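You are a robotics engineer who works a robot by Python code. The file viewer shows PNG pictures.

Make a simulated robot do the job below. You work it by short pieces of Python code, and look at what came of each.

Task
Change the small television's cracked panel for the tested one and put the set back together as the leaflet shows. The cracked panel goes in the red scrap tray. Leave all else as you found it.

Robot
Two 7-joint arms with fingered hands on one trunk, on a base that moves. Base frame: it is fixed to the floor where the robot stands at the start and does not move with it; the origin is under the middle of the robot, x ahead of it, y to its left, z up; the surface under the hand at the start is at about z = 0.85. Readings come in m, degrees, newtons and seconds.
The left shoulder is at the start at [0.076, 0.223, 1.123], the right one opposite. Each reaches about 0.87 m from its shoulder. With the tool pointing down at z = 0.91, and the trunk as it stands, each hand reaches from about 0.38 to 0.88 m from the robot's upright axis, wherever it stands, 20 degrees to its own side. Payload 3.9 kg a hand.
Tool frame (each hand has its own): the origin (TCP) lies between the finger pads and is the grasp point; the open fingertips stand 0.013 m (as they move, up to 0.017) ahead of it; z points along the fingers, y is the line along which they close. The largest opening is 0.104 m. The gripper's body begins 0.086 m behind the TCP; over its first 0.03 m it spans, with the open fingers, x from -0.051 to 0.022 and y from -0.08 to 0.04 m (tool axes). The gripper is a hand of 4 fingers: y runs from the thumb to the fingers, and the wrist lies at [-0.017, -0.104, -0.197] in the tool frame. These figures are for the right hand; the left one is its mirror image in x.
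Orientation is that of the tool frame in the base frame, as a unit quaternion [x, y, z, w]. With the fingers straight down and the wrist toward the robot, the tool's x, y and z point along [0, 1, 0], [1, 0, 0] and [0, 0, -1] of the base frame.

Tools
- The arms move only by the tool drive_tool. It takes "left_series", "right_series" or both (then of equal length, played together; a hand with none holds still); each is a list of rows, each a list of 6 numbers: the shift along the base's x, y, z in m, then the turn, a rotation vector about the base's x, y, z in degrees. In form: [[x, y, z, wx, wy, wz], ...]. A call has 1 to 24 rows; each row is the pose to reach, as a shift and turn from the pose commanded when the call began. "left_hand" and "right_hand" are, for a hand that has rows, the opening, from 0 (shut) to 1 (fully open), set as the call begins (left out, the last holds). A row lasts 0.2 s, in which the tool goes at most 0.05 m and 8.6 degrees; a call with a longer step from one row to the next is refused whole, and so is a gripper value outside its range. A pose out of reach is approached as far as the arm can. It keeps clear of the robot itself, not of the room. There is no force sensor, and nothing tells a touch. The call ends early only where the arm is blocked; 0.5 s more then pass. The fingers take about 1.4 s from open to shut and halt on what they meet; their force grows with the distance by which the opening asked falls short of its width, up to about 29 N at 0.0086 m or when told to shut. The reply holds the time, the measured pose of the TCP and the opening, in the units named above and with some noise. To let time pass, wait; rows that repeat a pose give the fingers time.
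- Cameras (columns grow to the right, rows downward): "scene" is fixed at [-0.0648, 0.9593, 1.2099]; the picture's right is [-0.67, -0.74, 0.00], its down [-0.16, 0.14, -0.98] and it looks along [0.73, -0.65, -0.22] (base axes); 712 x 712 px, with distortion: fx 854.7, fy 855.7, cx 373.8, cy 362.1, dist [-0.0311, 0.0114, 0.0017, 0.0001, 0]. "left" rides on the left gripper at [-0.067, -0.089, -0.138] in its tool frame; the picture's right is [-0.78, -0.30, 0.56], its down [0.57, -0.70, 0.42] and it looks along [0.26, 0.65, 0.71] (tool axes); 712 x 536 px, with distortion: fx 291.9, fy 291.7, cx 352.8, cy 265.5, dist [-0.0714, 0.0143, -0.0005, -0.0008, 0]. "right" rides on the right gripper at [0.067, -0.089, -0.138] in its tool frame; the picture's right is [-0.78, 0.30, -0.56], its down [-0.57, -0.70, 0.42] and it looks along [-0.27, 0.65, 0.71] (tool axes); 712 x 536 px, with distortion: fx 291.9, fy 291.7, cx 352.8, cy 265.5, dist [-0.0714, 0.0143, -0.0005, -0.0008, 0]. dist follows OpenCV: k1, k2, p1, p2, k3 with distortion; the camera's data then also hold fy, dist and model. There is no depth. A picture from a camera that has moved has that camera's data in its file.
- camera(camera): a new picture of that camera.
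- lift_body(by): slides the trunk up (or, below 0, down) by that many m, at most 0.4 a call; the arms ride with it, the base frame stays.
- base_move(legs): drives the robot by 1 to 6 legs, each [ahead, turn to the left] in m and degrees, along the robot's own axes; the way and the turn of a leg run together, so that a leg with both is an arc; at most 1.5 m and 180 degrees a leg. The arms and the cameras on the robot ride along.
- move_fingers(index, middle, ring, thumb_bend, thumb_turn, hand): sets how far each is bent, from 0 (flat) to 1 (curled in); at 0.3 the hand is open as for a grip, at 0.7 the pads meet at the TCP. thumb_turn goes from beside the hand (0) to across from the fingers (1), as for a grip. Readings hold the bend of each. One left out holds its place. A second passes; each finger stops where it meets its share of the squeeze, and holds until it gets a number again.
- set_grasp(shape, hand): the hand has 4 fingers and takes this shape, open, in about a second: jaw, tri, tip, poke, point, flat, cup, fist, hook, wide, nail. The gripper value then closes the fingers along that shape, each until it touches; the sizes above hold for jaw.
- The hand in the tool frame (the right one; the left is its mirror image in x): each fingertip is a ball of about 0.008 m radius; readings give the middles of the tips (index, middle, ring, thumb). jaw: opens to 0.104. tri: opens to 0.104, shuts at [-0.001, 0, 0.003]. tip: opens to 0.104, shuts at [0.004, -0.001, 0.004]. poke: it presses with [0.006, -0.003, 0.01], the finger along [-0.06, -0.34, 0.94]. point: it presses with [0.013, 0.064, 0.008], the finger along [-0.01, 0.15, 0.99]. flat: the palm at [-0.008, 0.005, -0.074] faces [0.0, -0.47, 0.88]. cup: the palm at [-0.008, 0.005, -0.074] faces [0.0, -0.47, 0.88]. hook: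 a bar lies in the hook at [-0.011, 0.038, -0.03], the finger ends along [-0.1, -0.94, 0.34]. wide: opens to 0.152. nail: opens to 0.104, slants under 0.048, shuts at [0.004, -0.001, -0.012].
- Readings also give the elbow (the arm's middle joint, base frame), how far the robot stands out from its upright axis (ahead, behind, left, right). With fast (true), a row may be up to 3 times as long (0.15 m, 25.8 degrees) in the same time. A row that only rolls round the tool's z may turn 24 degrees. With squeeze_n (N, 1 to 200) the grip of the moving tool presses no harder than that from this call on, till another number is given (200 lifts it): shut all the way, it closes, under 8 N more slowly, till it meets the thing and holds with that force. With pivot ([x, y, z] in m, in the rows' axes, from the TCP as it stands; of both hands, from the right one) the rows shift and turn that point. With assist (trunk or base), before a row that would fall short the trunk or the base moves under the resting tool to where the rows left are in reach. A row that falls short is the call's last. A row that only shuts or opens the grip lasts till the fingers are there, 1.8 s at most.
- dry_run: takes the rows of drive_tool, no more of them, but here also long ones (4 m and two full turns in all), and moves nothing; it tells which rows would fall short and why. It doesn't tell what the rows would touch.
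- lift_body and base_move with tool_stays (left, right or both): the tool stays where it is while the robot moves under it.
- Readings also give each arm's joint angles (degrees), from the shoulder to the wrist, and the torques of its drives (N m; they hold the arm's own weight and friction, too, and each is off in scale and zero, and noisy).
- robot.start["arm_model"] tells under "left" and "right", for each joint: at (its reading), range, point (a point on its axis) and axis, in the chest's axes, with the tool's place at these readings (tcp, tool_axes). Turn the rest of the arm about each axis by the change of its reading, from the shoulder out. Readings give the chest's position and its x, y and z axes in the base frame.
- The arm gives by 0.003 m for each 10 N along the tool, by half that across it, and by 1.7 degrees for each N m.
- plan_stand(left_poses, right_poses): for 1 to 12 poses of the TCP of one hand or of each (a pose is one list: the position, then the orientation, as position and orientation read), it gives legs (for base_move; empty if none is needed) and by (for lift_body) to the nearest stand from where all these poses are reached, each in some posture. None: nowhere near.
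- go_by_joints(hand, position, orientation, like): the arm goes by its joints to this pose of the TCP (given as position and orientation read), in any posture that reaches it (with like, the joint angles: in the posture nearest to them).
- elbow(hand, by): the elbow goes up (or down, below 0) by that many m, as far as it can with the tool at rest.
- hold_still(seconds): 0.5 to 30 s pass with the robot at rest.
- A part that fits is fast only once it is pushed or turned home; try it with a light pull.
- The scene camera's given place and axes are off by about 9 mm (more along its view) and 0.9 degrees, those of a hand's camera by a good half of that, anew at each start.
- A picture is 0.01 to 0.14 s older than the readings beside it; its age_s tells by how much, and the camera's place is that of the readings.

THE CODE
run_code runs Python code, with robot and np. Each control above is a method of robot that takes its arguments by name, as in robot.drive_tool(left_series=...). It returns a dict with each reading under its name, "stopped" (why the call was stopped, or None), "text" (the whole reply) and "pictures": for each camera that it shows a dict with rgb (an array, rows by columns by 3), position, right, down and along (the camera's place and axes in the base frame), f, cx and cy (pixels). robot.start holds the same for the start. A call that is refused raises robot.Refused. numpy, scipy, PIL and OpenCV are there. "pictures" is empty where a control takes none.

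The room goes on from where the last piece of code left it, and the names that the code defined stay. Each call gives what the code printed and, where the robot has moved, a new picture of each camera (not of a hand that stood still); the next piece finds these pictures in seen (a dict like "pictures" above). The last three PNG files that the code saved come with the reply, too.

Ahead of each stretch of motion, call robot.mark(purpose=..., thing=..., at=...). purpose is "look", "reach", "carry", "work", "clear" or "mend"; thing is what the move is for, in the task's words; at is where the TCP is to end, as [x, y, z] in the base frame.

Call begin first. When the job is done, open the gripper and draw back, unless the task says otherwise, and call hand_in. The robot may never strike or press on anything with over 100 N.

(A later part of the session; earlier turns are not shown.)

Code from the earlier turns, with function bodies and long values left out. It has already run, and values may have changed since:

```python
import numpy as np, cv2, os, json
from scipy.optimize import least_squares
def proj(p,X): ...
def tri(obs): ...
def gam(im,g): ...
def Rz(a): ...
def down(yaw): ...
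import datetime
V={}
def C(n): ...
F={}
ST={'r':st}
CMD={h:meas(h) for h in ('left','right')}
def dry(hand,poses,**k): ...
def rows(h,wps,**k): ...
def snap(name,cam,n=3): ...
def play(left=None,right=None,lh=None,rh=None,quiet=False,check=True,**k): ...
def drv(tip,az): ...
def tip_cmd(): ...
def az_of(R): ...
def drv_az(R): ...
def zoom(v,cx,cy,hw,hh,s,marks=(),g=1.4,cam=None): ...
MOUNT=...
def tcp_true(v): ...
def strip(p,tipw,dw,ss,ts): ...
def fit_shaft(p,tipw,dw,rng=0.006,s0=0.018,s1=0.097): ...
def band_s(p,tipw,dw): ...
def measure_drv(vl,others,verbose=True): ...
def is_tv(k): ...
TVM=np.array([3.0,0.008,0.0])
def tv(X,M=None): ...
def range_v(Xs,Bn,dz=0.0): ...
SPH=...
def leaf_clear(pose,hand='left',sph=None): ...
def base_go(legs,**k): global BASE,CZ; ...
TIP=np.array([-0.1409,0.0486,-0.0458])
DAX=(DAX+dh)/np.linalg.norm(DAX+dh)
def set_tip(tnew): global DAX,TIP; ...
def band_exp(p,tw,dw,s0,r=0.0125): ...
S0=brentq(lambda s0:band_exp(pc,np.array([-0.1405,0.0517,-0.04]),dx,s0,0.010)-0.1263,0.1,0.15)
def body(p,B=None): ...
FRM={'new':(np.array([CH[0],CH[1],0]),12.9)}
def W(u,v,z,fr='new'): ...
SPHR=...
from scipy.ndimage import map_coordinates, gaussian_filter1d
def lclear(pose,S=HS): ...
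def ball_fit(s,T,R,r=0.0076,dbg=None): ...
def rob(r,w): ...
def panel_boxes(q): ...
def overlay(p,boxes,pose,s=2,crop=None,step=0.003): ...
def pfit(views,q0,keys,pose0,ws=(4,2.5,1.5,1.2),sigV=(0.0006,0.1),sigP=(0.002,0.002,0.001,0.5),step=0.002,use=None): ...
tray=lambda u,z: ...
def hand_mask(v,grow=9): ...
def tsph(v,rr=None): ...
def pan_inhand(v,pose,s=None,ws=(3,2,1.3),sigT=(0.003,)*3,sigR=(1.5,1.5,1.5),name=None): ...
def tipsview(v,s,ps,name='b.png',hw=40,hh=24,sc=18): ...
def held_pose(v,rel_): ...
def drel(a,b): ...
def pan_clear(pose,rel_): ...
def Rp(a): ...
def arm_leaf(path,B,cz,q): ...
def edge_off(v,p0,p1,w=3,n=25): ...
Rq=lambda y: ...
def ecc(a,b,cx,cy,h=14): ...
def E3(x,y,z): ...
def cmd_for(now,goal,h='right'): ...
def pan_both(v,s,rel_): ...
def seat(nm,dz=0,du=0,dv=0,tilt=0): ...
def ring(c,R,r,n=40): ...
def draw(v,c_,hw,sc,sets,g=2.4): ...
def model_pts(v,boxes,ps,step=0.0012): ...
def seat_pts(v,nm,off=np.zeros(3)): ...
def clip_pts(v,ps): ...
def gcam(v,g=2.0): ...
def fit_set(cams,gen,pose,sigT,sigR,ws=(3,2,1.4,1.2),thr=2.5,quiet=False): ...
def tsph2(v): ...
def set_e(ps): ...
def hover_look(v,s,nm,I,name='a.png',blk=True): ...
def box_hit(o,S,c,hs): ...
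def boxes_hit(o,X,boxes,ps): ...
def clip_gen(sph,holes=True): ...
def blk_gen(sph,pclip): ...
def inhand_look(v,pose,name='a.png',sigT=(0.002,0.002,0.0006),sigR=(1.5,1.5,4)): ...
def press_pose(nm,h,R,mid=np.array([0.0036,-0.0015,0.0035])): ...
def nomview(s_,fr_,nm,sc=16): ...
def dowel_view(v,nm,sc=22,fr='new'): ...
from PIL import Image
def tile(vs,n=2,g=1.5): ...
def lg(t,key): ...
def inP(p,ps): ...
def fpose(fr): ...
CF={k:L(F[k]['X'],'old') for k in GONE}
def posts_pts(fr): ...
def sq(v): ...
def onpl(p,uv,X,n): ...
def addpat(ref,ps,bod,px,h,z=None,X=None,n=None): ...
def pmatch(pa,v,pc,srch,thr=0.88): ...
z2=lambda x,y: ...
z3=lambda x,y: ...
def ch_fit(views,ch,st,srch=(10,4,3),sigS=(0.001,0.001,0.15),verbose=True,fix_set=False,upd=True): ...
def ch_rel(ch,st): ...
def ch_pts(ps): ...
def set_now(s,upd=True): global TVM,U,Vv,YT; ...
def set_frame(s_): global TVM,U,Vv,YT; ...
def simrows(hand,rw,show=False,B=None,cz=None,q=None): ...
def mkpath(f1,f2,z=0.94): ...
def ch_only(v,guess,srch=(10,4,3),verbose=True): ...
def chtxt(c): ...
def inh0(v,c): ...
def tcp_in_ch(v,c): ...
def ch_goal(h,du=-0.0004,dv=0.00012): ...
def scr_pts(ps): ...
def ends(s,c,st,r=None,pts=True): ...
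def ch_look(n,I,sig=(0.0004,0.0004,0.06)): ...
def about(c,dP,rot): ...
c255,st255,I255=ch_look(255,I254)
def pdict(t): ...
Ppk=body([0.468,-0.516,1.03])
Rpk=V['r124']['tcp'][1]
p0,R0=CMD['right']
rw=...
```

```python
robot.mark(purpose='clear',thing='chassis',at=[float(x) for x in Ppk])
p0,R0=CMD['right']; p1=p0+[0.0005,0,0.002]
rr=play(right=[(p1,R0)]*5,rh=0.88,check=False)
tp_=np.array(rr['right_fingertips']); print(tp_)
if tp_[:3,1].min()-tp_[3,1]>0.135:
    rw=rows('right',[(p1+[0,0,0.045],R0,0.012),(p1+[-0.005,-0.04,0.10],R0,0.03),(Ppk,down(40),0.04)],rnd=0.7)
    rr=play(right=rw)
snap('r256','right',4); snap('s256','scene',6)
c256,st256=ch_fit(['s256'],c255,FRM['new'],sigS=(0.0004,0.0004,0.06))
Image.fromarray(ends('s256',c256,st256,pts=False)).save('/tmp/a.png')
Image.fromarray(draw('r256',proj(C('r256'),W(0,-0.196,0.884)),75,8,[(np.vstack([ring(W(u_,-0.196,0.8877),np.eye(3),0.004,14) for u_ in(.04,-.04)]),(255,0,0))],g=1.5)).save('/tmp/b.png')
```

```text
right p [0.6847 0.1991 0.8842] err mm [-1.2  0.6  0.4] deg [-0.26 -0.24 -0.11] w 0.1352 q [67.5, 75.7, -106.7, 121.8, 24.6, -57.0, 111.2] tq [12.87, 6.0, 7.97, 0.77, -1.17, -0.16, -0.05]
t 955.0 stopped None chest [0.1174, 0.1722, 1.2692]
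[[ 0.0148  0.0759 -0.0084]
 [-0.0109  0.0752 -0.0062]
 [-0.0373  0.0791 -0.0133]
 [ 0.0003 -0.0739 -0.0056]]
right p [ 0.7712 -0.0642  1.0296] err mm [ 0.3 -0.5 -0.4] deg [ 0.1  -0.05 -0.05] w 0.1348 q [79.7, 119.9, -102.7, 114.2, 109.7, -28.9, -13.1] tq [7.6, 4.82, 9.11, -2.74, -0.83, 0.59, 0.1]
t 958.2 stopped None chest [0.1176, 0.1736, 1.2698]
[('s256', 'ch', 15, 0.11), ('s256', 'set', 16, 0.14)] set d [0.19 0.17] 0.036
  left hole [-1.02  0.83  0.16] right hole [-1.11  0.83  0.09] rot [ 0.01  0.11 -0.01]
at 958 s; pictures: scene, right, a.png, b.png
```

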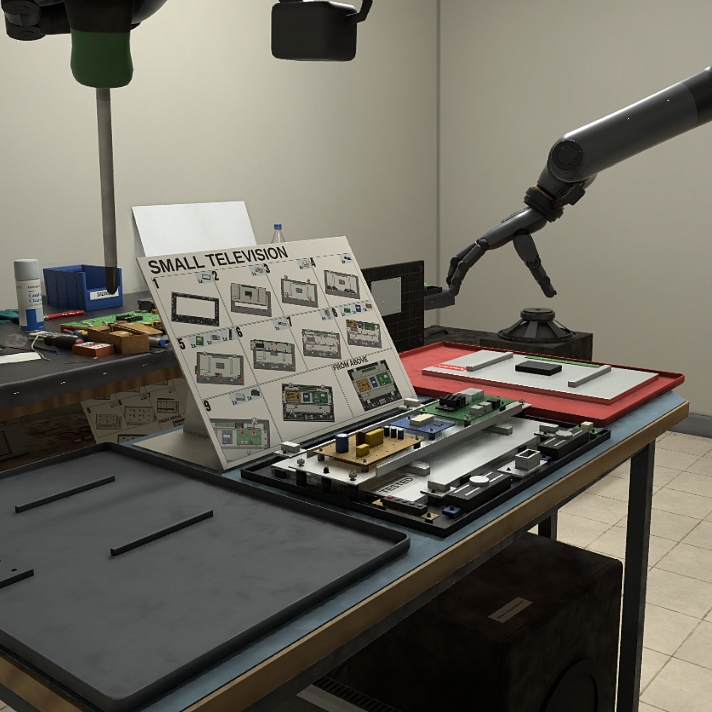

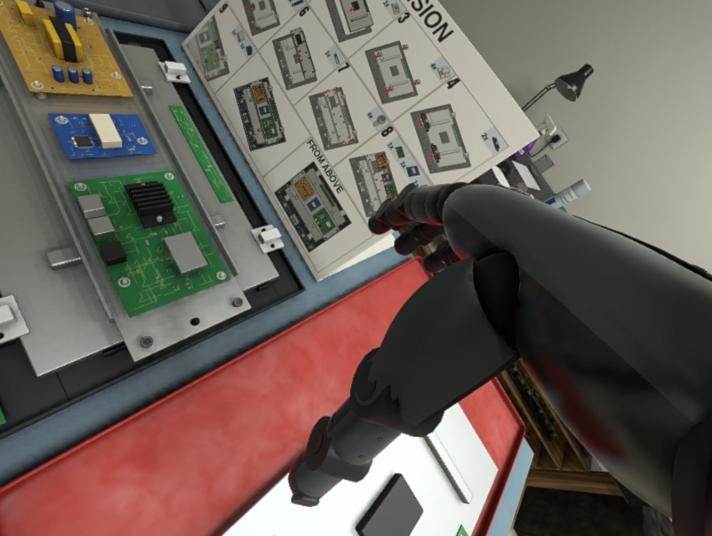

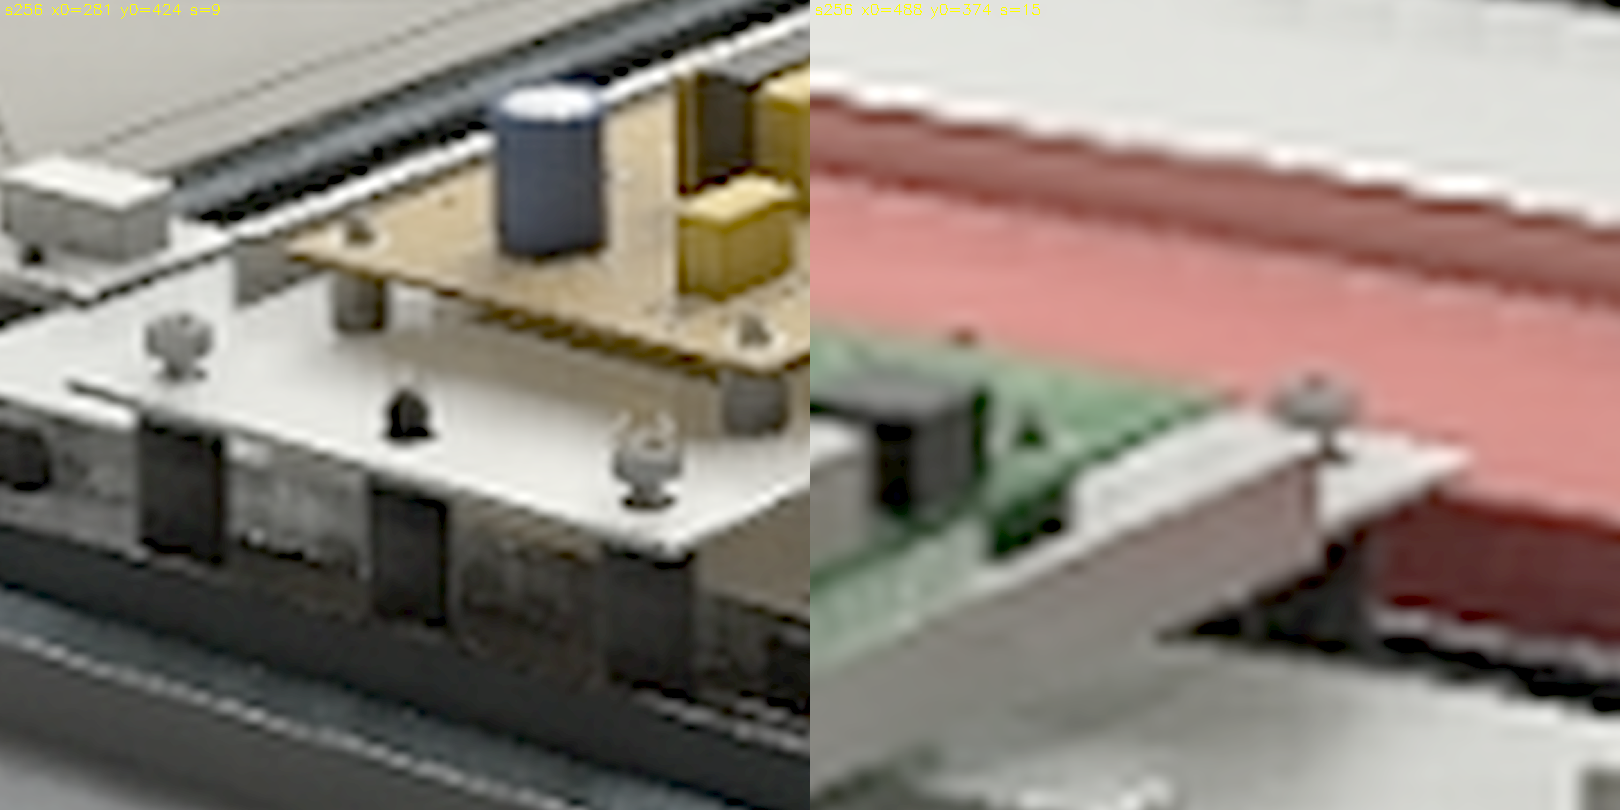

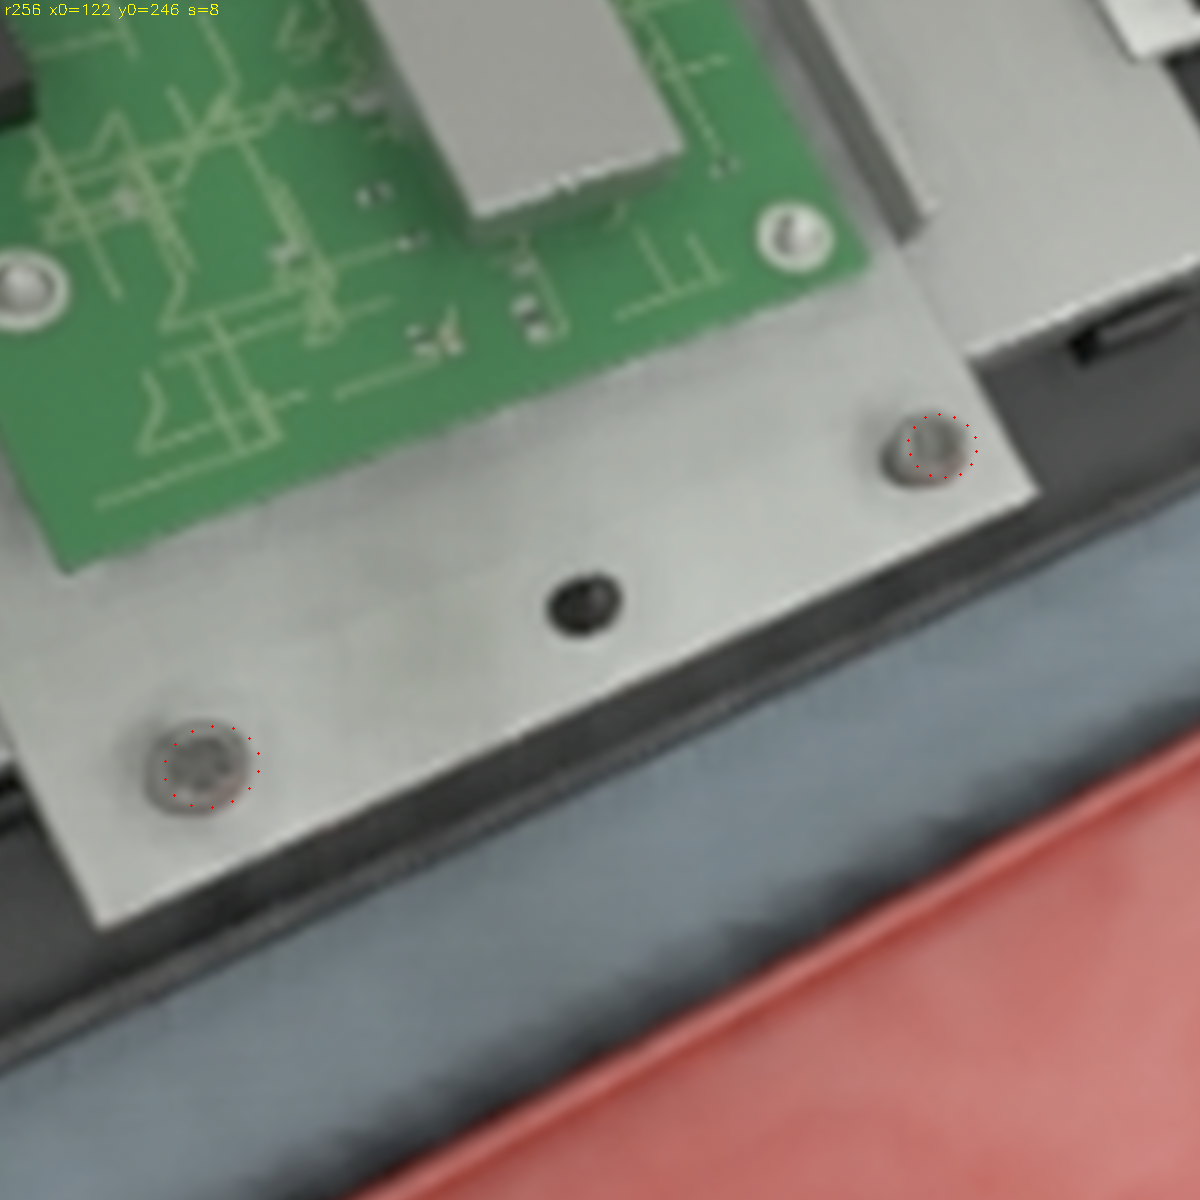

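```python
snap('l256','left',4)
Image.fromarray(np.hstack([zoom('l256',490,62,30,30,10,g=1.6),zoom('s256',111,280,30,30,10,g=1.6),zoom('l256',345,198,30,30,10,g=1.6)])).save('/tmp/a.png')
X_,e_=tri([(C('l256'),(501,48)),(C('s256'),(112,296))]); pt,Rt=tcp_true('l256'); print(X_,e_,Rt.T@(X_-pt))
TIP_good=TIP.copy(); DAX_good=DAX.copy()
set_tip(Rt.T@(X_-pt)); print(TIP,DAX)
for i in range(2):
    tw,dw,th,dh,Q,sb=measure_drv('l256',['s256'],True); print(tw,dw,th,dh,Q,sb); set_tip(th)
print(TIP,DAX,S0)
ims=[]
for v in ['l256','s256','l121','s121','l122','s122']:
    if v=='l256' or v=='s256': tw_,dw_=tw,dw
    else:
        pt,Rt=tcp_true('l'+v[1:]); tw_,dw_=pt+Rt@TIP_good,Rt@DAX_good
    im,_=strip(C(v),tw_,dw_,np.arange(-0.008,0.145,0.0002),np.arange(-0.016,0.016,0.0002)); im=gam(np.clip(im,0,255),1.8)[::-1].copy(); cv2.putText(im,v,(4,14),0,0.5,(255,255,0),1)
    for s_ in(0,0.0146,0.1263): y=int(im.shape[0]-1-(s_+0.008)/0.0002); cv2.line(im,(0,y),(25,y),(255,0,0),1)
    ims.append(im)
Image.fromarray(np.hstack(ims)).save('/tmp/b.png')
```

```text
[0.33536891 0.78032356 1.16000137] [array([ 0.5, -2.5]), array([-1.7, -0.9])] [-0.14386125  0.05327764 -0.04406782]
[-0.14386125  0.05327764 -0.04406782] [-0.90272402  0.39068588  0.18014963]
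l256 q [3.9 7. ] R [0.00315, 0.003] band 0.1282 tip in hand [-0.1443  0.0485 -0.0459] dir [-0.908  0.375  0.187]
[0.33044802 0.78161826 1.16041394] [ 0.24603052 -0.08803854 -0.96525551] [-0.14430007  0.04852072 -0.04586803] [-0.90790126  0.37521714  0.18688872] [np.float32(3.8915138), np.float32(6.9735146)] 0.12819256830162964
l256 q [4.2 6.6] R [0.00315, 0.003] band 0.1264 tip in hand [-0.1445  0.0485 -0.0458] dir [-0.908  0.375  0.187]
[0.33041984 0.78165893 1.16019608] [ 0.24572628 -0.08797776 -0.96533855] [-0.14451844  0.04850299 -0.0458243 ] [-0.90803563  0.37494848  0.18677507] [np.float32(4.2246757), np.float32(6.640669)] 0.12639732980311852
[-0.14451844  0.04850299 -0.0458243 ] [-0.91589018  0.36343111  0.17047879] 0.1271056841259039
at 958 s; pictures: a.png, b.png
```

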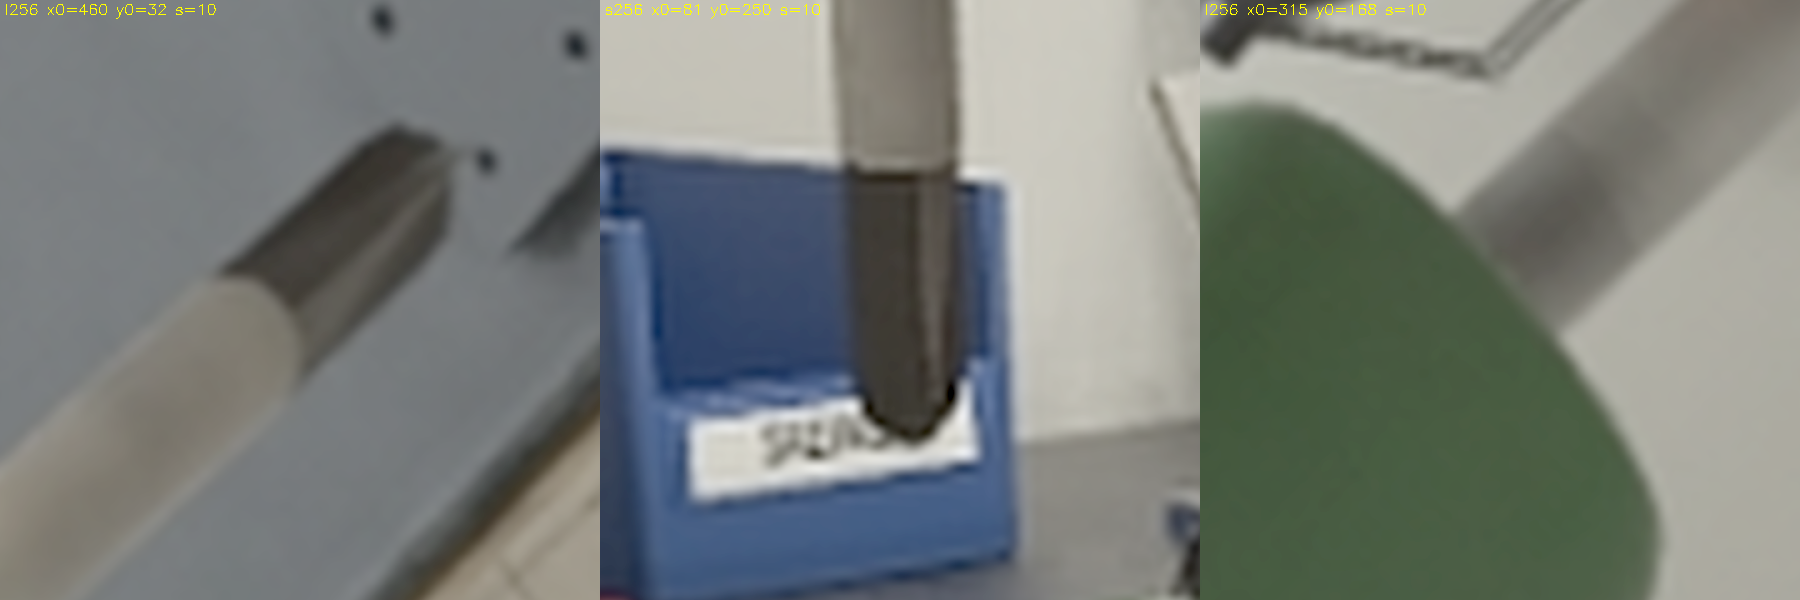

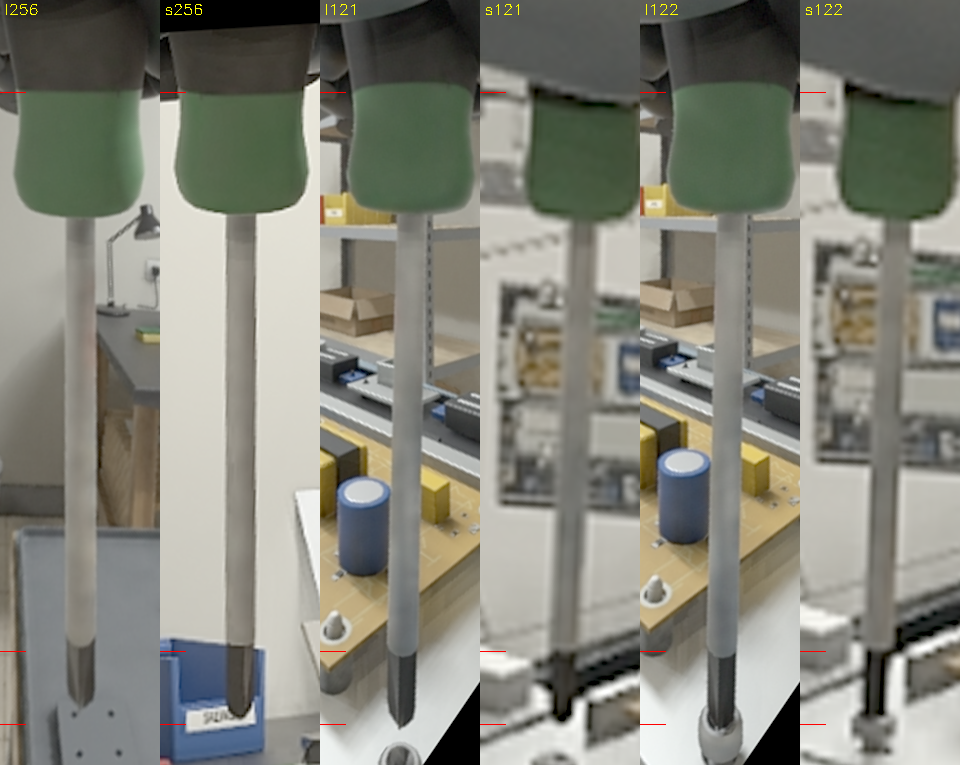

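```python
TIP_now,DAX_now=TIP.copy(),DAX.copy()
def bit_s(p,tw,dw,c=0.014,rng=0.0055):
    ss=np.arange(c-rng-0.003,c+rng+0.003,0.0001); im,n=strip(p,tw,dw,ss,np.linspace(-0.0012,0.0012,7)); g=np.log(np.maximum(im.mean((1,2)),0)+25)
    d=gaussian_filter1d(g,5,order=1); i=d[30:-30].argmax()+30; w=np.maximum(d[i-10:i+11],0)**2
    return (ss[i-10:i+11]*w).sum()/w.sum(),d[i]*10
TIP,DAX=TIP_good.copy(),DAX_good.copy(); CAL=[]
for k in range(124,58,-1):
    vl,vs='l%d'%k,'s%d'%k
    if vl not in V or vs not in V: continue
    try:
        for i in range(4):
            tw,dw,th,dh,Q,sb=measure_drv(vl,[vs],False); d=np.linalg.norm(th-TIP)
            if min(Q)<1.7 or d>0.03: raise RuntimeError
            set_tip(th)
            if d<0.001: break
    except RuntimeError: print(k,'fail'); continue
    o=[]
    for v in (vl,vs):
        s_,q_=bit_s(C(v),tw,dw); o+=[(s_-band_exp(C(v),tw,dw,0.0155,0.003))*1e3,q_]
    sS=band_s(C(vs),tw,dw)-band_exp(C(vs),tw,dw,S0)
    b=lambda v: np.degrees(np.arctan2(*(tw-C(v)['position'])[[1,0]]))
    CAL.append((k,tw,dw,th,dh)); print(k,'az',round(drv_az(V[vl]['tcp'][1])),'db',round((b(vl)-b(vs))%180),'bit',np.round(o,2),'sband %.2f'%(sS*1e3),'tip',np.round(tw*1e3,1),np.round(th*1e3,1),np.round(dh-DAX,3))
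TIP,DAX=TIP_now.copy(),DAX_now.copy()
```

```text
85.1] [-152.2   10.9  -54.2] [-0.003 -0.032  0.004]
121 az -72 db 95 bit [0.03 0.37 0.08 0.49] sband 1.16 tip [698.5 398.6 894.4] [-151.5   11.4  -54. ] [-0.007 -0.05  -0.009]
120 az -73 db 104 bit [1.54 0.55 0.13 0.44] sband 2.52 tip [785.1  17.4 893.4] [-152.    10.8  -54.9] [-0.006 -0.046 -0.007]
119 az 119 db 116 bit [-0.33  0.5   0.37  0.39] sband 1.15 tip [785.1  17.9 884.5] [-151.3   14.1  -53.5] [-0.008 -0.05  -0.011]
118 az -73 db 104 bit [1.26 0.55 0.85 0.54] sband 2.73 tip [786.6  16.7 885.8] [-152.1   10.7  -55. ] [-0.005 -0.043 -0.005]
117 az -73 db 104 bit [0.89 0.55 0.14 0.45] sband 2.77 tip [788.   21.1 893.5] [-151.9   11.4  -53.9] [-0.005 -0.042 -0.004]
116 az -73 db 104 bit [ 0.93  0.53 -0.02  0.38] sband 2.56 tip [786.9  18.1 885.9] [-151.5   12.8  -52.7] [-0.006 -0.044 -0.008]
115 az -73 db 105 bit [1.44 0.55 1.18 0.42] sband 3.13 tip [787.7  18.7 891.6] [-151.8   12.2  -52.9] [-0.006 -0.041 -0.005]
114 az -73 db 104 bit [ 0.05  0.56 -1.31  0.42] sband 0.75 tip [786.7  17.6 886.8] [-150.8   15.2  -51.6] [-0.009 -0.052 -0.012]
113 az -73 db 104 bit [1.29 0.56 0.82 0.4 ] sband 2.80 tip [788.   18.3 892. ] [-151.2   14.5  -52.2] [-0.007 -0.046 -0.007]
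112 az -73 db 104 bit [0.14 0.53 0.23 0.4 ] sband 1.89 tip [787.1  17.3 886.5] [-150.7   15.9  -51.5] [-0.008 -0.05  -0.01 ]
111 az -73 db 104 bit [1.2  0.56 0.75 0.38] sband 2.60 tip [787.9  20.  892.5] [-151.    15.9  -51. ] [-0.007 -0.043 -0.005]
110 az -73 db 104 bit [ 0.12  0.54 -0.59  0.44] sband 1.48 tip [786.7  17.9 885.9] [-150.2   18.7  -49.3] [-0.009 -0.05  -0.01 ]
109 az -74 db 104 bit [1.59 0.55 1.19 0.42] sband 2.62 tip [787.3  17.8 891.5] [-150.9   17.2  -50.2] [-0.007 -0.043 -0.005]
108 az -73 db 104 bit [ 0.56  0.54 -0.34  0.44] sband 1.49 tip [786.4  17.6 884.5] [-150.2   19.9  -49.5] [-0.01  -0.051 -0.011]
107 az -73 db 104 bit [ 0.58  0.55 -0.32  0.38] sband 1.46 tip [787.3  17.7 894. ] [-150.5   19.2  -49.8] [-0.009 -0.046 -0.008]
106 az -73 db 104 bit [1.5  0.54 1.05 0.41] sband 2.47 tip [786.4  17.5 882. ] [-150.9   18.6  -49.9] [-0.007 -0.042 -0.004]
105 az -73 db 103 bit [-0.11  0.54 -1.14  0.39] sband 0.73 tip [786.2  17.1 894.4] [-150.3   20.   -49.5] [-0.01  -0.049 -0.01 ]
104 az -73 db 103 bit [1.71 0.54 1.15 0.4 ] sband 3.29 tip [786.4  17.5 882.4] [-151.2   19.1  -51.2] [-0.008 -0.041 -0.006]
103 az -74 db 103 bit [1.53 0.54 1.3  0.36] sband 3.34 tip [788.3  19.4 891.7] [-150.8   20.2  -49.4] [-0.006 -0.035 -0.   ]
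102 az -73 db 103 bit [-0.05  0.52 -1.31  0.6 ] sband 0.80 tip [786.3  17.7 883.1] [-150.3   21.6  -48.9] [-0.011 -0.051 -0.011]
101 az -73 db 104 bit [-0.12  0.55 -1.25  0.41] sband 1.01 tip [788.5  17.8 893. ] [-150.6   20.5  -49.4] [-0.01  -0.047 -0.009]
100 az -73 db 103 bit [ 0.25  0.52 -0.31  0.44] sband 1.76 tip [786.2  17.  883.6] [-149.9   24.   -49.4] [-0.008 -0.039 -0.004]
99 az -73 db 103 bit [1.22 0.52 0.18 0.65] sband 2.01 tip [787.1  18.  896.3] [-150.4   23.   -49.6] [-0.007 -0.035 -0.002]
98 az 109 db 108 bit [-1.12  0.47 -0.39  0.38] sband 1.09 tip [ 7.078e+02 -5.000e-01  8.856e+02] [-149.4   25.4  -47.6] [-0.012 -0.05  -0.012]
97 az -128 db 51 bit [ 0.64  0.5  -0.49  0.46] sband -3.78 tip [709.4  -1.7 885.2] [-150.7   23.8  -50.4] [-0.008 -0.038 -0.004]
96 az -128 db 51 bit [ 1.79  0.53 -0.06  0.45] sband -2.72 tip [7.104e+02 1.000e-01 8.928e+02] [-151.2   22.6  -50.6] [-0.006 -0.031  0.002]
95 az -139 db 41 bit [4.07 0.48 0.37 0.5 ] sband -3.94 tip [728.7  -5.5 892. ] [-152.    21.4  -51.6] [-0.003 -0.021  0.009]
94 az -138 db 40 bit [2.19 0.45 0.45 0.38] sband -6.35 tip [709.4  -1.8 883.4] [-145.1   37.9  -40.7] [-0.004 -0.017  0.007]
93 az -138 db 40 bit [3.03 0.46 1.49 0.5 ] sband -5.45 tip [711.6  -4.3 890.2] [-145.5   37.5  -41.5] [-0.004 -0.017  0.007]
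92 az -137 db 40 bit [2.79 0.47 0.95 0.49] sband -6.74 tip [709.6  -1.8 882.2] [-143.8   41.   -41.1] [-0.006 -0.019  0.002]
91 az -137 db 40 bit [ 0.27  0.47 -1.22  0.38] sband -9.17 tip [708.9   1.3 887.3] [-142.8   41.7  -39.9] [-0.007 -0.023  0.003]
90 az -138 db 43 bit [3.07 0.46 0.12 0.41] sband -8.09 tip [716.   -9.7 892.3] [-144.1   39.5  -40.9] [-0.004 -0.019  0.007]
89 az -137 db 40 bit [2.98 0.43 1.11 0.41] sband -8.71 tip [709.5  -2.  881.5] [-140.4   48.3  -40.2] [-0.004 -0.015  0.01 ]
88 az -137 db 40 bit [2.08 0.43 0.51 0.7 ] sband -9.73 tip [709.6  -2.1 890.4] [-140.    49.2  -40.1] [-0.009 -0.024  0.002]
87 az -137 db 39 bit [ 1.56  0.46 -0.41  0.61] sband -10.86 tip [709.2  -1.4 882.2] [-139.7   49.1  -39.7] [-0.001 -0.008  0.01 ]
86 az -137 db 39 bit [2.71 0.46 1.27 0.75] sband -9.31 tip [ 7.110e+02 -6.000e-01  8.896e+02] [-140.2   48.8  -40.7] [-0.    -0.007  0.011]
85 az -137 db 40 bit [2.34 0.47 0.33 0.43] sband -10.47 tip [709.4  -1.8 881.9] [-139.7   47.8  -38.5] [ 0.001 -0.003  0.01 ]
84 az -137 db 40 bit [2.18 0.44 0.74 0.38] sband -9.39 tip [705.4  -1.3 892.6] [-139.5   48.9  -39.2] [-0.003 -0.01   0.006]
83 az -82 db 79 bit [1.54 0.43 0.78 0.44] sband -3.73 tip [696.4 397.1 887.1] [-139.2   50.7  -40.7] [-0.009 -0.02  -0.001]
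82 az -82 db 78 bit [1.88 0.44 0.36 0.53] sband -3.47 tip [700.8 402.9 891.2] [-140.1   48.   -41.5] [-0.005 -0.015  0.003]
81 az -82 db 80 bit [1.41 0.43 0.59 0.63] sband -4.07 tip [699.1 399.2 884.2] [-138.9   49.2  -38. ] [-0.    -0.006  0.009]
80 az -82 db 80 bit [1.9  0.4  1.09 0.54] sband -3.17 tip [699.2 399.9 892.3] [-139.3   49.1  -38.7] [-0.004 -0.012  0.005]
79 az -82 db 80 bit [1.85 0.44 1.05 0.71] sband -2.81 tip [699.2 399.4 884. ] [-139.1   49.9  -38.1] [-0.004 -0.012  0.005]
78 az -82 db 80 bit [1.75 0.43 0.6  0.53] sband -3.58 tip [699.1 398.2 890.5] [-138.9   50.2  -38.1] [-0.004 -0.012  0.005]
77 az -82 db 80 bit [1.85 0.46 0.85 0.63] sband -2.79 tip [699.  399.1 883.1] [-139.9   49.1  -39.3] [0.003 0.    0.013]
76 az -82 db 80 bit [1.96 0.46 1.03 0.54] sband -2.26 tip [698.3 398.4 891.1] [-140.2   49.3  -39.7] [-0.003 -0.011  0.004]
75 az 110 db 92 bit [-0.53  0.46 -0.39  0.48] sband 0.79 tip [699.6 399.2 884. ] [-139.8   49.8  -37.3] [-0.009 -0.02  -0.004]
74 az -82 db 80 bit [1.61 0.48 0.87 0.71] sband -2.62 tip [699.1 399.7 884.1] [-140.    49.5  -39.2] [ 0.    -0.004  0.008]
73 az -82 db 80 bit [2.11 0.48 0.31 0.49] sband -2.73 tip [700.8 398.  890.3] [-140.2   49.8  -39.7] [-0.003 -0.009  0.005]
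72 az 110 db 92 bit [-0.27  0.48 -0.32  0.5 ] sband 0.97 tip [699.4 398.9 883.6] [-139.4   50.6  -38.1] [-0.01  -0.021 -0.005]
71 az -82 db 80 bit [0.85 0.45 0.33 0.64] sband -2.54 tip [698.8 399.  883.6] [-139.6   51.   -39. ] [ 0.001 -0.002  0.01 ]
70 az -82 db 78 bit [2.84 0.48 1.05 0.51] sband -2.43 tip [697.  401.5 889.2] [-140.3   50.9  -40.8] [-0.002 -0.008  0.004]
69 az 110 db 91 bit [-0.54  0.48 -0.2   0.38] sband 1.07 tip [699.6 399.4 883.1] [-138.1   52.5  -35.8] [-0.005 -0.01  -0.001]
68 az -82 db 80 bit [1.24 0.48 0.72 0.58] sband -2.25 tip [698.8 399.1 882.2] [-139.8   50.1  -38.1] [0.004 0.001 0.013]
67 az -82 db 80 bit [2.23 0.47 0.46 0.45] sband -2.86 tip [700.  401.  890.1] [-140.1   50.2  -38.8] [ 0.002 -0.002  0.01 ]
66 az 110 db 92 bit [-0.54  0.49 -0.36  0.52] sband 0.88 tip [699.7 399.2 883.8] [-138.3   52.6  -36.3] [-0.005 -0.011  0.   ]
65 az -82 db 79 bit [1.99 0.49 0.89 0.71] sband -2.29 tip [697.4 400.3 884.6] [-140.2   51.6  -39.7] [-0.    -0.005  0.007]
64 az -82 db 79 bit [2.07 0.48 0.64 0.62] sband -1.95 tip [698.4 399.9 890.7] [-140.    51.1  -38.9] [-0.001 -0.006  0.006]
63 az -82 db 81 bit [2.2  0.47 0.63 0.52] sband -2.60 tip [700.9 396.5 890.4] [-140.2   50.   -37.1] [ 0.001 -0.001  0.007]
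62 az -82 db 81 bit [1.69 0.54 0.34 0.47] sband -1.88 tip [698.  395.6 890.5] [-140.6   51.6  -39.9] [0.004 0.007 0.005]
61 az 110 db 91 bit [-1.08  0.53 -0.5   0.3 ] sband 0.53 tip [699.9 399.5 882.6] [-141.    51.3  -42.2] [0.007 0.012 0.006]
60 az -82 db 79 bit [1.46 0.53 0.23 0.54] sband -1.90 tip [699.2 399.3 882.2] [-142.1   50.1  -44.3] [0.009 0.017 0.009]
59 az -88 db 74 bit [1.53 0.53 0.43 0.56] sband -2.49 tip [697.1 398.6 891. ] [-142.3   50.4  -43.8] [0.005 0.01  0.004]
at 958 s; pictures: none, as the robot has not moved
```

```python
SB=0.0157
def measure2(vl,vs,tw=None,dw=None,rng=(0.007,0.002),verbose=False):
    pt,Rt=tcp_true(vl); d0=Rt@DAX; b0=pt+Rt@(TIP-DAX*0.14)
    if tw is None: tw,dw=pt+Rt@TIP,d0
    cams=[C(v) for v in [vl]+list(vs)]
    for it,rg in enumerate(list(rng)+[0.0015]):
        A=[];b=[];Q=[];Qb=[]
        def add(n,c,s,sig): f=s/0.1; A.append(np.r_[n*(1-f),n*f]/sig); b.append(c/sig)   # unknowns: tip and the point 0.1 m up the shaft
        for j,p in enumerate(cams):
            nn,c,q,_=fit_shaft(p,tw,dw,rg); Q.append(float(q))
            for s in(0.018,0.097): add(nn,c,s,0.00015 if j==0 else 0.0002)
            if it>0:
                for s_true,r,meas_,sig in [(SB,0.003,lambda: bit_s(p,tw,dw,band_exp(p,tw,dw,SB,0.003),0.004 if it==1 else 0.002),0.0004 if j==0 else 0.00025)]+([(S0,0.0125,lambda:(band_s(p,tw,dw),1),0.0012)] if j==0 else []):
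                    s_,qb=meas_(); Qb.append(round(float(qb),2))
                    if qb<0.18: continue
                    P=tw-dw*s_; ry=P-p['position']; lat=np.cross(dw,ry); n=np.cross(ry,lat); n/=np.linalg.norm(n); tow=-(ry-dw*(ry@dw)); tow/=np.linalg.norm(tow)
                    add(n,n@p['position']-n@tow*r,s_true,sig)
        A.append(np.r_[dw,-dw]/1e-5); b.append(0.1/1e-5)
        for e in np.eye(3):
            add(e,e@b0,0.14,0.004); A.append(np.r_[e,-e]/0.1/0.04); b.append(e@d0/0.04)
        A=np.array(A); x=np.linalg.lstsq(A,np.array(b),rcond=None)[0]; rs=A@x-np.array(b); tw=x[:3]; dw=(x[:3]-x[3:])/np.linalg.norm(x[:3]-x[3:])
    if verbose: print(vl,'Q',np.round(Q,1),Qb,'res',np.round(rs[:-7],1),'sd',np.round(np.sqrt(np.diag(np.linalg.inv(A.T@A)))[:3]*1e3,2))
    return tw,dw,Rt.T@(tw-pt),Rt.T@dw,Q,float(np.abs(rs[:-7]).max())
for k,tw_,dw_,th,dh in CAL:
    if k in (124,123,122,119,118,116,112,108,106,102,100,98,97,94,92,89,87,85,81,79,75,74,72,69,68,66,61,60):
        TIP,DAX=th.copy(),dh.copy(); t2,d2,th2,dh2,Q,rm=measure2('l%d'%k,['s%d'%k]); print(k,'az',round(drv_az(V['l%d'%k]['tcp'][1])),np.round(tw_*1e3,1),'->',np.round(t2*1e3,1),'maxres %.1f'%rm,np.round(dh2-dh,3))
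TIP,DAX=TIP_now.copy(),DAX_now.copy()
tw,dw,th,dh,Q,rm=measure2('l256',['s256'],verbose=True); print(th,dh)
```

```text
124 az 54 [ 299.1  794.6 1158.9] -> [ 298.3  794.7 1159.8] maxres 1.1 [-0.002 -0.016 -0.007]
123 az 75 [698.9 398.9 884.8] -> [699.  398.8 884.4] maxres 0.2 [-0.  0. -0.]
122 az -72 [699.  399.  885.1] -> [698.9 399.  885.8] maxres 1.1 [-0. -0. -0.]
119 az 119 [785.1  17.9 884.5] -> [785.   17.6 884.6] maxres 0.8 [-0.001 -0.002 -0.003]
118 az -73 [786.6  16.7 885.8] -> [786.6  16.6 886.5] maxres 1.1 [-0.    -0.001 -0.   ]
116 az -73 [786.9  18.1 885.9] -> [786.8  18.  885.8] maxres 1.4 [0.    0.001 0.001]
112 az -74 [787.1  17.3 886.5] -> [787.1  17.2 886.4] maxres 0.5 [-0. -0. -0.]
108 az -74 [786.4  17.6 884.5] -> [786.4  17.6 884.1] maxres 1.3 [0. 0. 0.]
106 az -74 [786.4  17.5 882. ] -> [786.4  17.5 882.9] maxres 1.1 [-0.    -0.001  0.001]
102 az -74 [786.3  17.7 883.1] -> [786.3  17.6 881.9] maxres 1.8 [0.    0.001 0.001]
100 az -73 [786.2  17.  883.6] -> [786.2  17.  883.2] maxres 0.8 [-0. -0. -0.]
98 az 109 [ 7.078e+02 -5.000e-01  8.856e+02] -> [ 7.078e+02 -6.000e-01  8.849e+02] maxres 1.0 [-0.    -0.001 -0.002]
97 az -128 [709.4  -1.7 885.2] -> [709.2  -1.7 884.7] maxres 1.3 [0.    0.001 0.001]
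94 az -139 [709.4  -1.8 883.4] -> [708.9  -1.6 884. ] maxres 1.6 [0.001 0.003 0.002]
92 az -137 [709.6  -1.8 882.2] -> [709.1  -1.6 883.2] maxres 1.8 [0.001 0.003 0.001]
89 az -137 [709.5  -2.  881.5] -> [709.   -1.8 882.7] maxres 1.8 [0.002 0.003 0.002]
87 az -137 [709.2  -1.4 882.2] -> [708.5  -1.  882. ] maxres 1.5 [0.004 0.008 0.003]
85 az -137 [709.4  -1.8 881.9] -> [708.7  -1.5 882.4] maxres 1.7 [0.004 0.007 0.004]
81 az -82 [699.1 399.2 884.2] -> [698.9 399.1 884.7] maxres 0.8 [0.001 0.002 0.001]
79 az -82 [699.2 399.4 884. ] -> [699.1 399.3 884.9] maxres 0.9 [0.    0.001 0.   ]
75 az 110 [699.6 399.2 884. ] -> [699.5 399.1 883.4] maxres 0.6 [-0.001 -0.002 -0.001]
74 az -82 [699.1 399.7 884.1] -> [699.2 399.8 884.8] maxres 1.2 [-0.001 -0.003 -0.001]
72 az 109 [699.4 398.9 883.6] -> [699.4 398.9 883.1] maxres 0.5 [0. 0. 0.]
69 az 110 [699.6 399.4 883.1] -> [699.6 399.3 882.7] maxres 0.5 [-0.    -0.001 -0.001]
68 az -82 [698.8 399.1 882.2] -> [698.7 399.1 882.8] maxres 0.5 [0.001 0.001 0.   ]
66 az 110 [699.7 399.2 883.8] -> [699.6 399.1 883.3] maxres 0.6 [-0. -0. -0.]
61 az 111 [699.9 399.5 882.6] -> [699.9 399.5 881.8] maxres 0.8 [-0.001 -0.001 -0.001]
60 az -82 [699.2 399.3 882.2] -> [698.9 399.2 882.5] maxres 1.3 [0.001 0.003 0.001]
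l256 Q [2.  2.2] [0.39, 1.0, 0.64] res [ 0.7  0.1  2.1 -0.7 -1.2 -0.2 -0.7] sd [0.58 0.18 0.24]
[-0.14301333  0.04888065 -0.04564188] [-0.90193869  0.3863747   0.19292792]
at 958 s; pictures: none, as the robot has not moved
```

```python
TIP,DAX=th.copy(),dh.copy()
set_frame(st256)
TVM=least_squares(lambda M: np.r_[tv(W(0,0.2,0,'old2'),M)-W(0,0.2,0),tv(W(0,-0.2,0,'old2'),M)-W(0,-0.2,0)],TVM,x_scale=[0.3,0.001,0.001]).x
SN={'LF':W(.04,.196,.8845),'LN':W(-.04,.196,.8845),'RF':W(.04,-.196,.8845),'RN':W(-.04,-.196,.8845)}; print(SN,SPH)
for nm in SN:
    for lab,(T_,D_) in (('now',(TIP,DAX)),('good',(TIP_good,CAL[1][4]))):
        sv=(TIP,DAX); TIP,DAX=T_,D_
        cl=[(a,leaf_clear(drv(SN[nm],a))) for a in range(-200,220,5)]; ok=[a for a,c in cl if c>0.012]
        i0=ok.index(0); lo=hi=0
        while lo-5 in ok: lo-=5
        while hi+5 in ok: hi+=5
        p,R=drv(SN[nm],0); print(nm,lab,'leaflet lets',lo,hi,'min',round(min(c for a,c in cl if lo<=a<=hi),3),'lowest',{k:round((p+R@c)[2]-r,3) for k,(c,r) in SPH.items()})
        TIP,DAX=sv
B_=ST['r']['robot x, y, heading']
for nm,hs in (('LN',(8,4,0,-4)),('LF',(8,4,0,-4)),('RN',(-38,-43,-48)),('RF',(-38,-43,-48))):
    print(nm,[(h_,range_v(SN[nm],[B_[0],B_[1],h_])) for h_ in hs])
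```

```text
{'LF': array([0.69956918, 0.39059412, 0.8845    ]), 'LN': array([0.62070563, 0.37715758, 0.8845    ]), 'RF': array([0.76540821, 0.00416272, 0.8845    ]), 'RN': array([ 0.68654466, -0.00927382,  0.8845    ])} {'wrist': (array([ 0.017, -0.104, -0.197]), 0.05), 'cam': (array([-0.067, -0.089, -0.138]), 0.035), 'palm': (array([ 0.01, -0.03, -0.1 ]), 0.05), 'fist': (array([ 0.012,  0.015, -0.04 ]), 0.045)}
LF now leaflet lets -200 215 min 0.039 lowest {'wrist': np.float64(1.067), 'cam': np.float64(0.989), 'palm': np.float64(1.013), 'fist': np.float64(0.991)}
LF good leaflet lets -200 215 min 0.013 lowest {'wrist': np.float64(1.029), 'cam': np.float64(0.952), 'palm': np.float64(1.003), 'fist': np.float64(0.999)}
LN now leaflet lets -200 215 min 0.111 lowest {'wrist': np.float64(1.067), 'cam': np.float64(0.989), 'palm': np.float64(1.013), 'fist': np.float64(0.991)}
LN good leaflet lets -200 215 min 0.084 lowest {'wrist': np.float64(1.029), 'cam': np.float64(0.952), 'palm': np.float64(1.003), 'fist': np.float64(0.999)}
RF now leaflet lets -200 215 min 0.038 lowest {'wrist': np.float64(1.067), 'cam': np.float64(0.989), 'palm': np.float64(1.013), 'fist': np.float64(0.991)}
RF good leaflet lets -125 215 min 0.012 lowest {'wrist': np.float64(1.029), 'cam': np.float64(0.952), 'palm': np.float64(1.003), 'fist': np.float64(0.999)}
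RN now leaflet lets -200 215 min 0.11 lowest {'wrist': np.float64(1.067), 'cam': np.float64(0.989), 'palm': np.float64(1.013), 'fist': np.float64(0.991)}
RN good leaflet lets -200 215 min 0.083 lowest {'wrist': np.float64(1.029), 'cam': np.float64(0.952), 'palm': np.float64(1.003), 'fist': np.float64(0.999)}
LN [(8, (-126, 125, 251)), (4, (-136, 128, 264)), (0, (-146, None, None)), (-4, (-150, None, None))]
LF [(8, (-90, 160, 250)), (4, (-100, 170, 270)), (0, (-104, 173, 277)), (-4, (-108, 183, 291))]
RN [(-38, (-154, 142, 296)), (-43, (-159, 102, 261)), (-48, (-140, 174, 314))]
RF [(-38, (-124, 128, 252)), (-43, (-129, 137, 266)), (-48, (-128, 139, 267))]
at 958 s; pictures: scene
```

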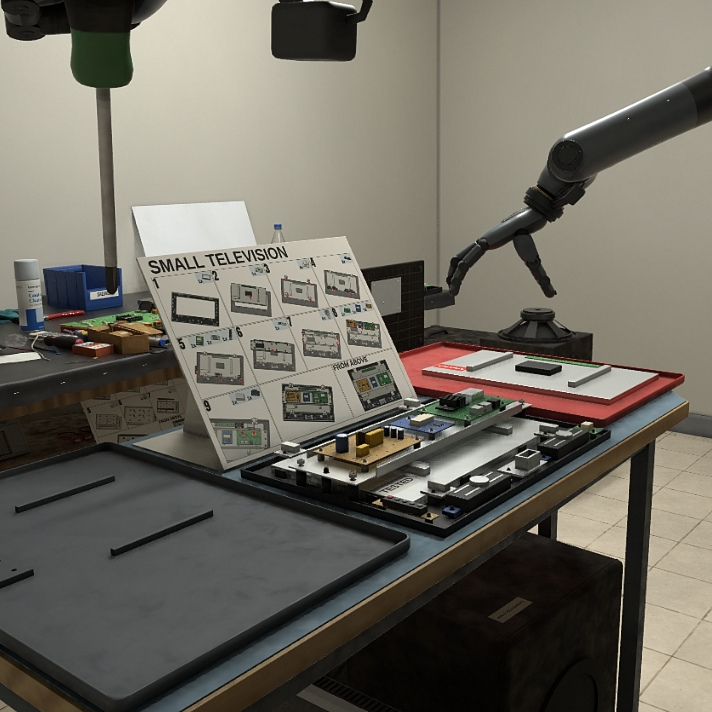

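```python
CHF=set(CF); CHO=[np.array([-0.0007,0.0006,0])]
GONE={k for k in F if k.startswith(('crk','cg','scr','dow'))}; print(len(GONE),[k for k in GONE][:12])
def fX(k,M=None):
    if not is_tv(k): return F[k]['X']
    return tv(F[k]['X'],M)+(Rz(YT)@CHO[0] if k in CHF else 0)
B_=ST['r']['robot x, y, heading']; Bn=[B_[0],B_[1],2.0]; dth=Bn[2]-B_[2]
tp=tip_cmd(); tpn=Rz(dth)@(tp-[B_[0],B_[1],0])+[B_[0],B_[1],0]; print(tp,tpn,drv_az(CMD['left'][1]))
X=SN['LN']
robot.mark(purpose='reach',thing='near-left screw (with the screwdriver)',at=[float(x) for x in drv(X,150)[0]])
base_go([[0,dth]])
snap('l257','left',3); snap('s257','scene',3)
for a0_,a1_ in ((177,-105),(165,-117),(150,-132),(135,-57),(110,-82)):
    path=[drv(X+[0,0,0.03],a) for a in (a0_-90,a0_-45,a0_)]+[drv(X,a) for a in np.linspace(a0_,a1_,11)]+[drv(X+[0,0,0.008],a) for a in np.linspace(a1_,a0_,10)]
    print(a0_,a1_,dry('left',path)[:230].replace('\n',' '))
```

```text
15 ['crk1', 'scrLF', 'crk2', 'dowL', 'cg4', 'cg1', 'scrLN', 'scrRN', 'dowR', 'cg0', 'scrRF', 'cg2']
[0.33173487 0.78207367 1.1614379 ] [0.57595932 0.62660635 1.1614379 ] 57.87585185979961
base [0.1174 0.1749 2.    ] stopped None t 960.6
left moved [ 269.4 -166.2   -0.5] 25.65
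right moved [-166.7 -260.6    0.5] 25.78
177 -105 every row is in reach left fingertips at the last pose, as now bent (base frame): [[0.602, 0.384, 1.036], [0.6, 0.384, 1.057], [0.602, 0.393, 1.074], [0.574, 0.378, 1.036]]
165 -117 left hand would fall short: row 14, 15 (row 14: joint 3, 5 at its end (1 is at the shoulder); short by 0.009 m and 6.0 degrees; another posture of the arm reaches the last pose; with assist the robot looks for a place from which t
150 -132 left hand would fall short: row 14, 15, 16 (row 14: joint 3, 5 at its end (1 is at the shoulder); short by 0.028 m and 21.0 degrees; another posture of the arm reaches the last pose; with assist the robot looks for a place from wh
135 -57 every row is in reach left fingertips at the last pose, as now bent (base frame): [[0.611, 0.395, 1.036], [0.61, 0.396, 1.057], [0.618, 0.402, 1.074], [0.586, 0.409, 1.036]]
110 -82 every row is in reach left fingertips at the last pose, as now bent (base frame): [[0.62, 0.398, 1.036], [0.619, 0.4, 1.057], [0.628, 0.401, 1.074], [0.603, 0.421, 1.036]]
at 961 s; pictures: scene, right, left
```

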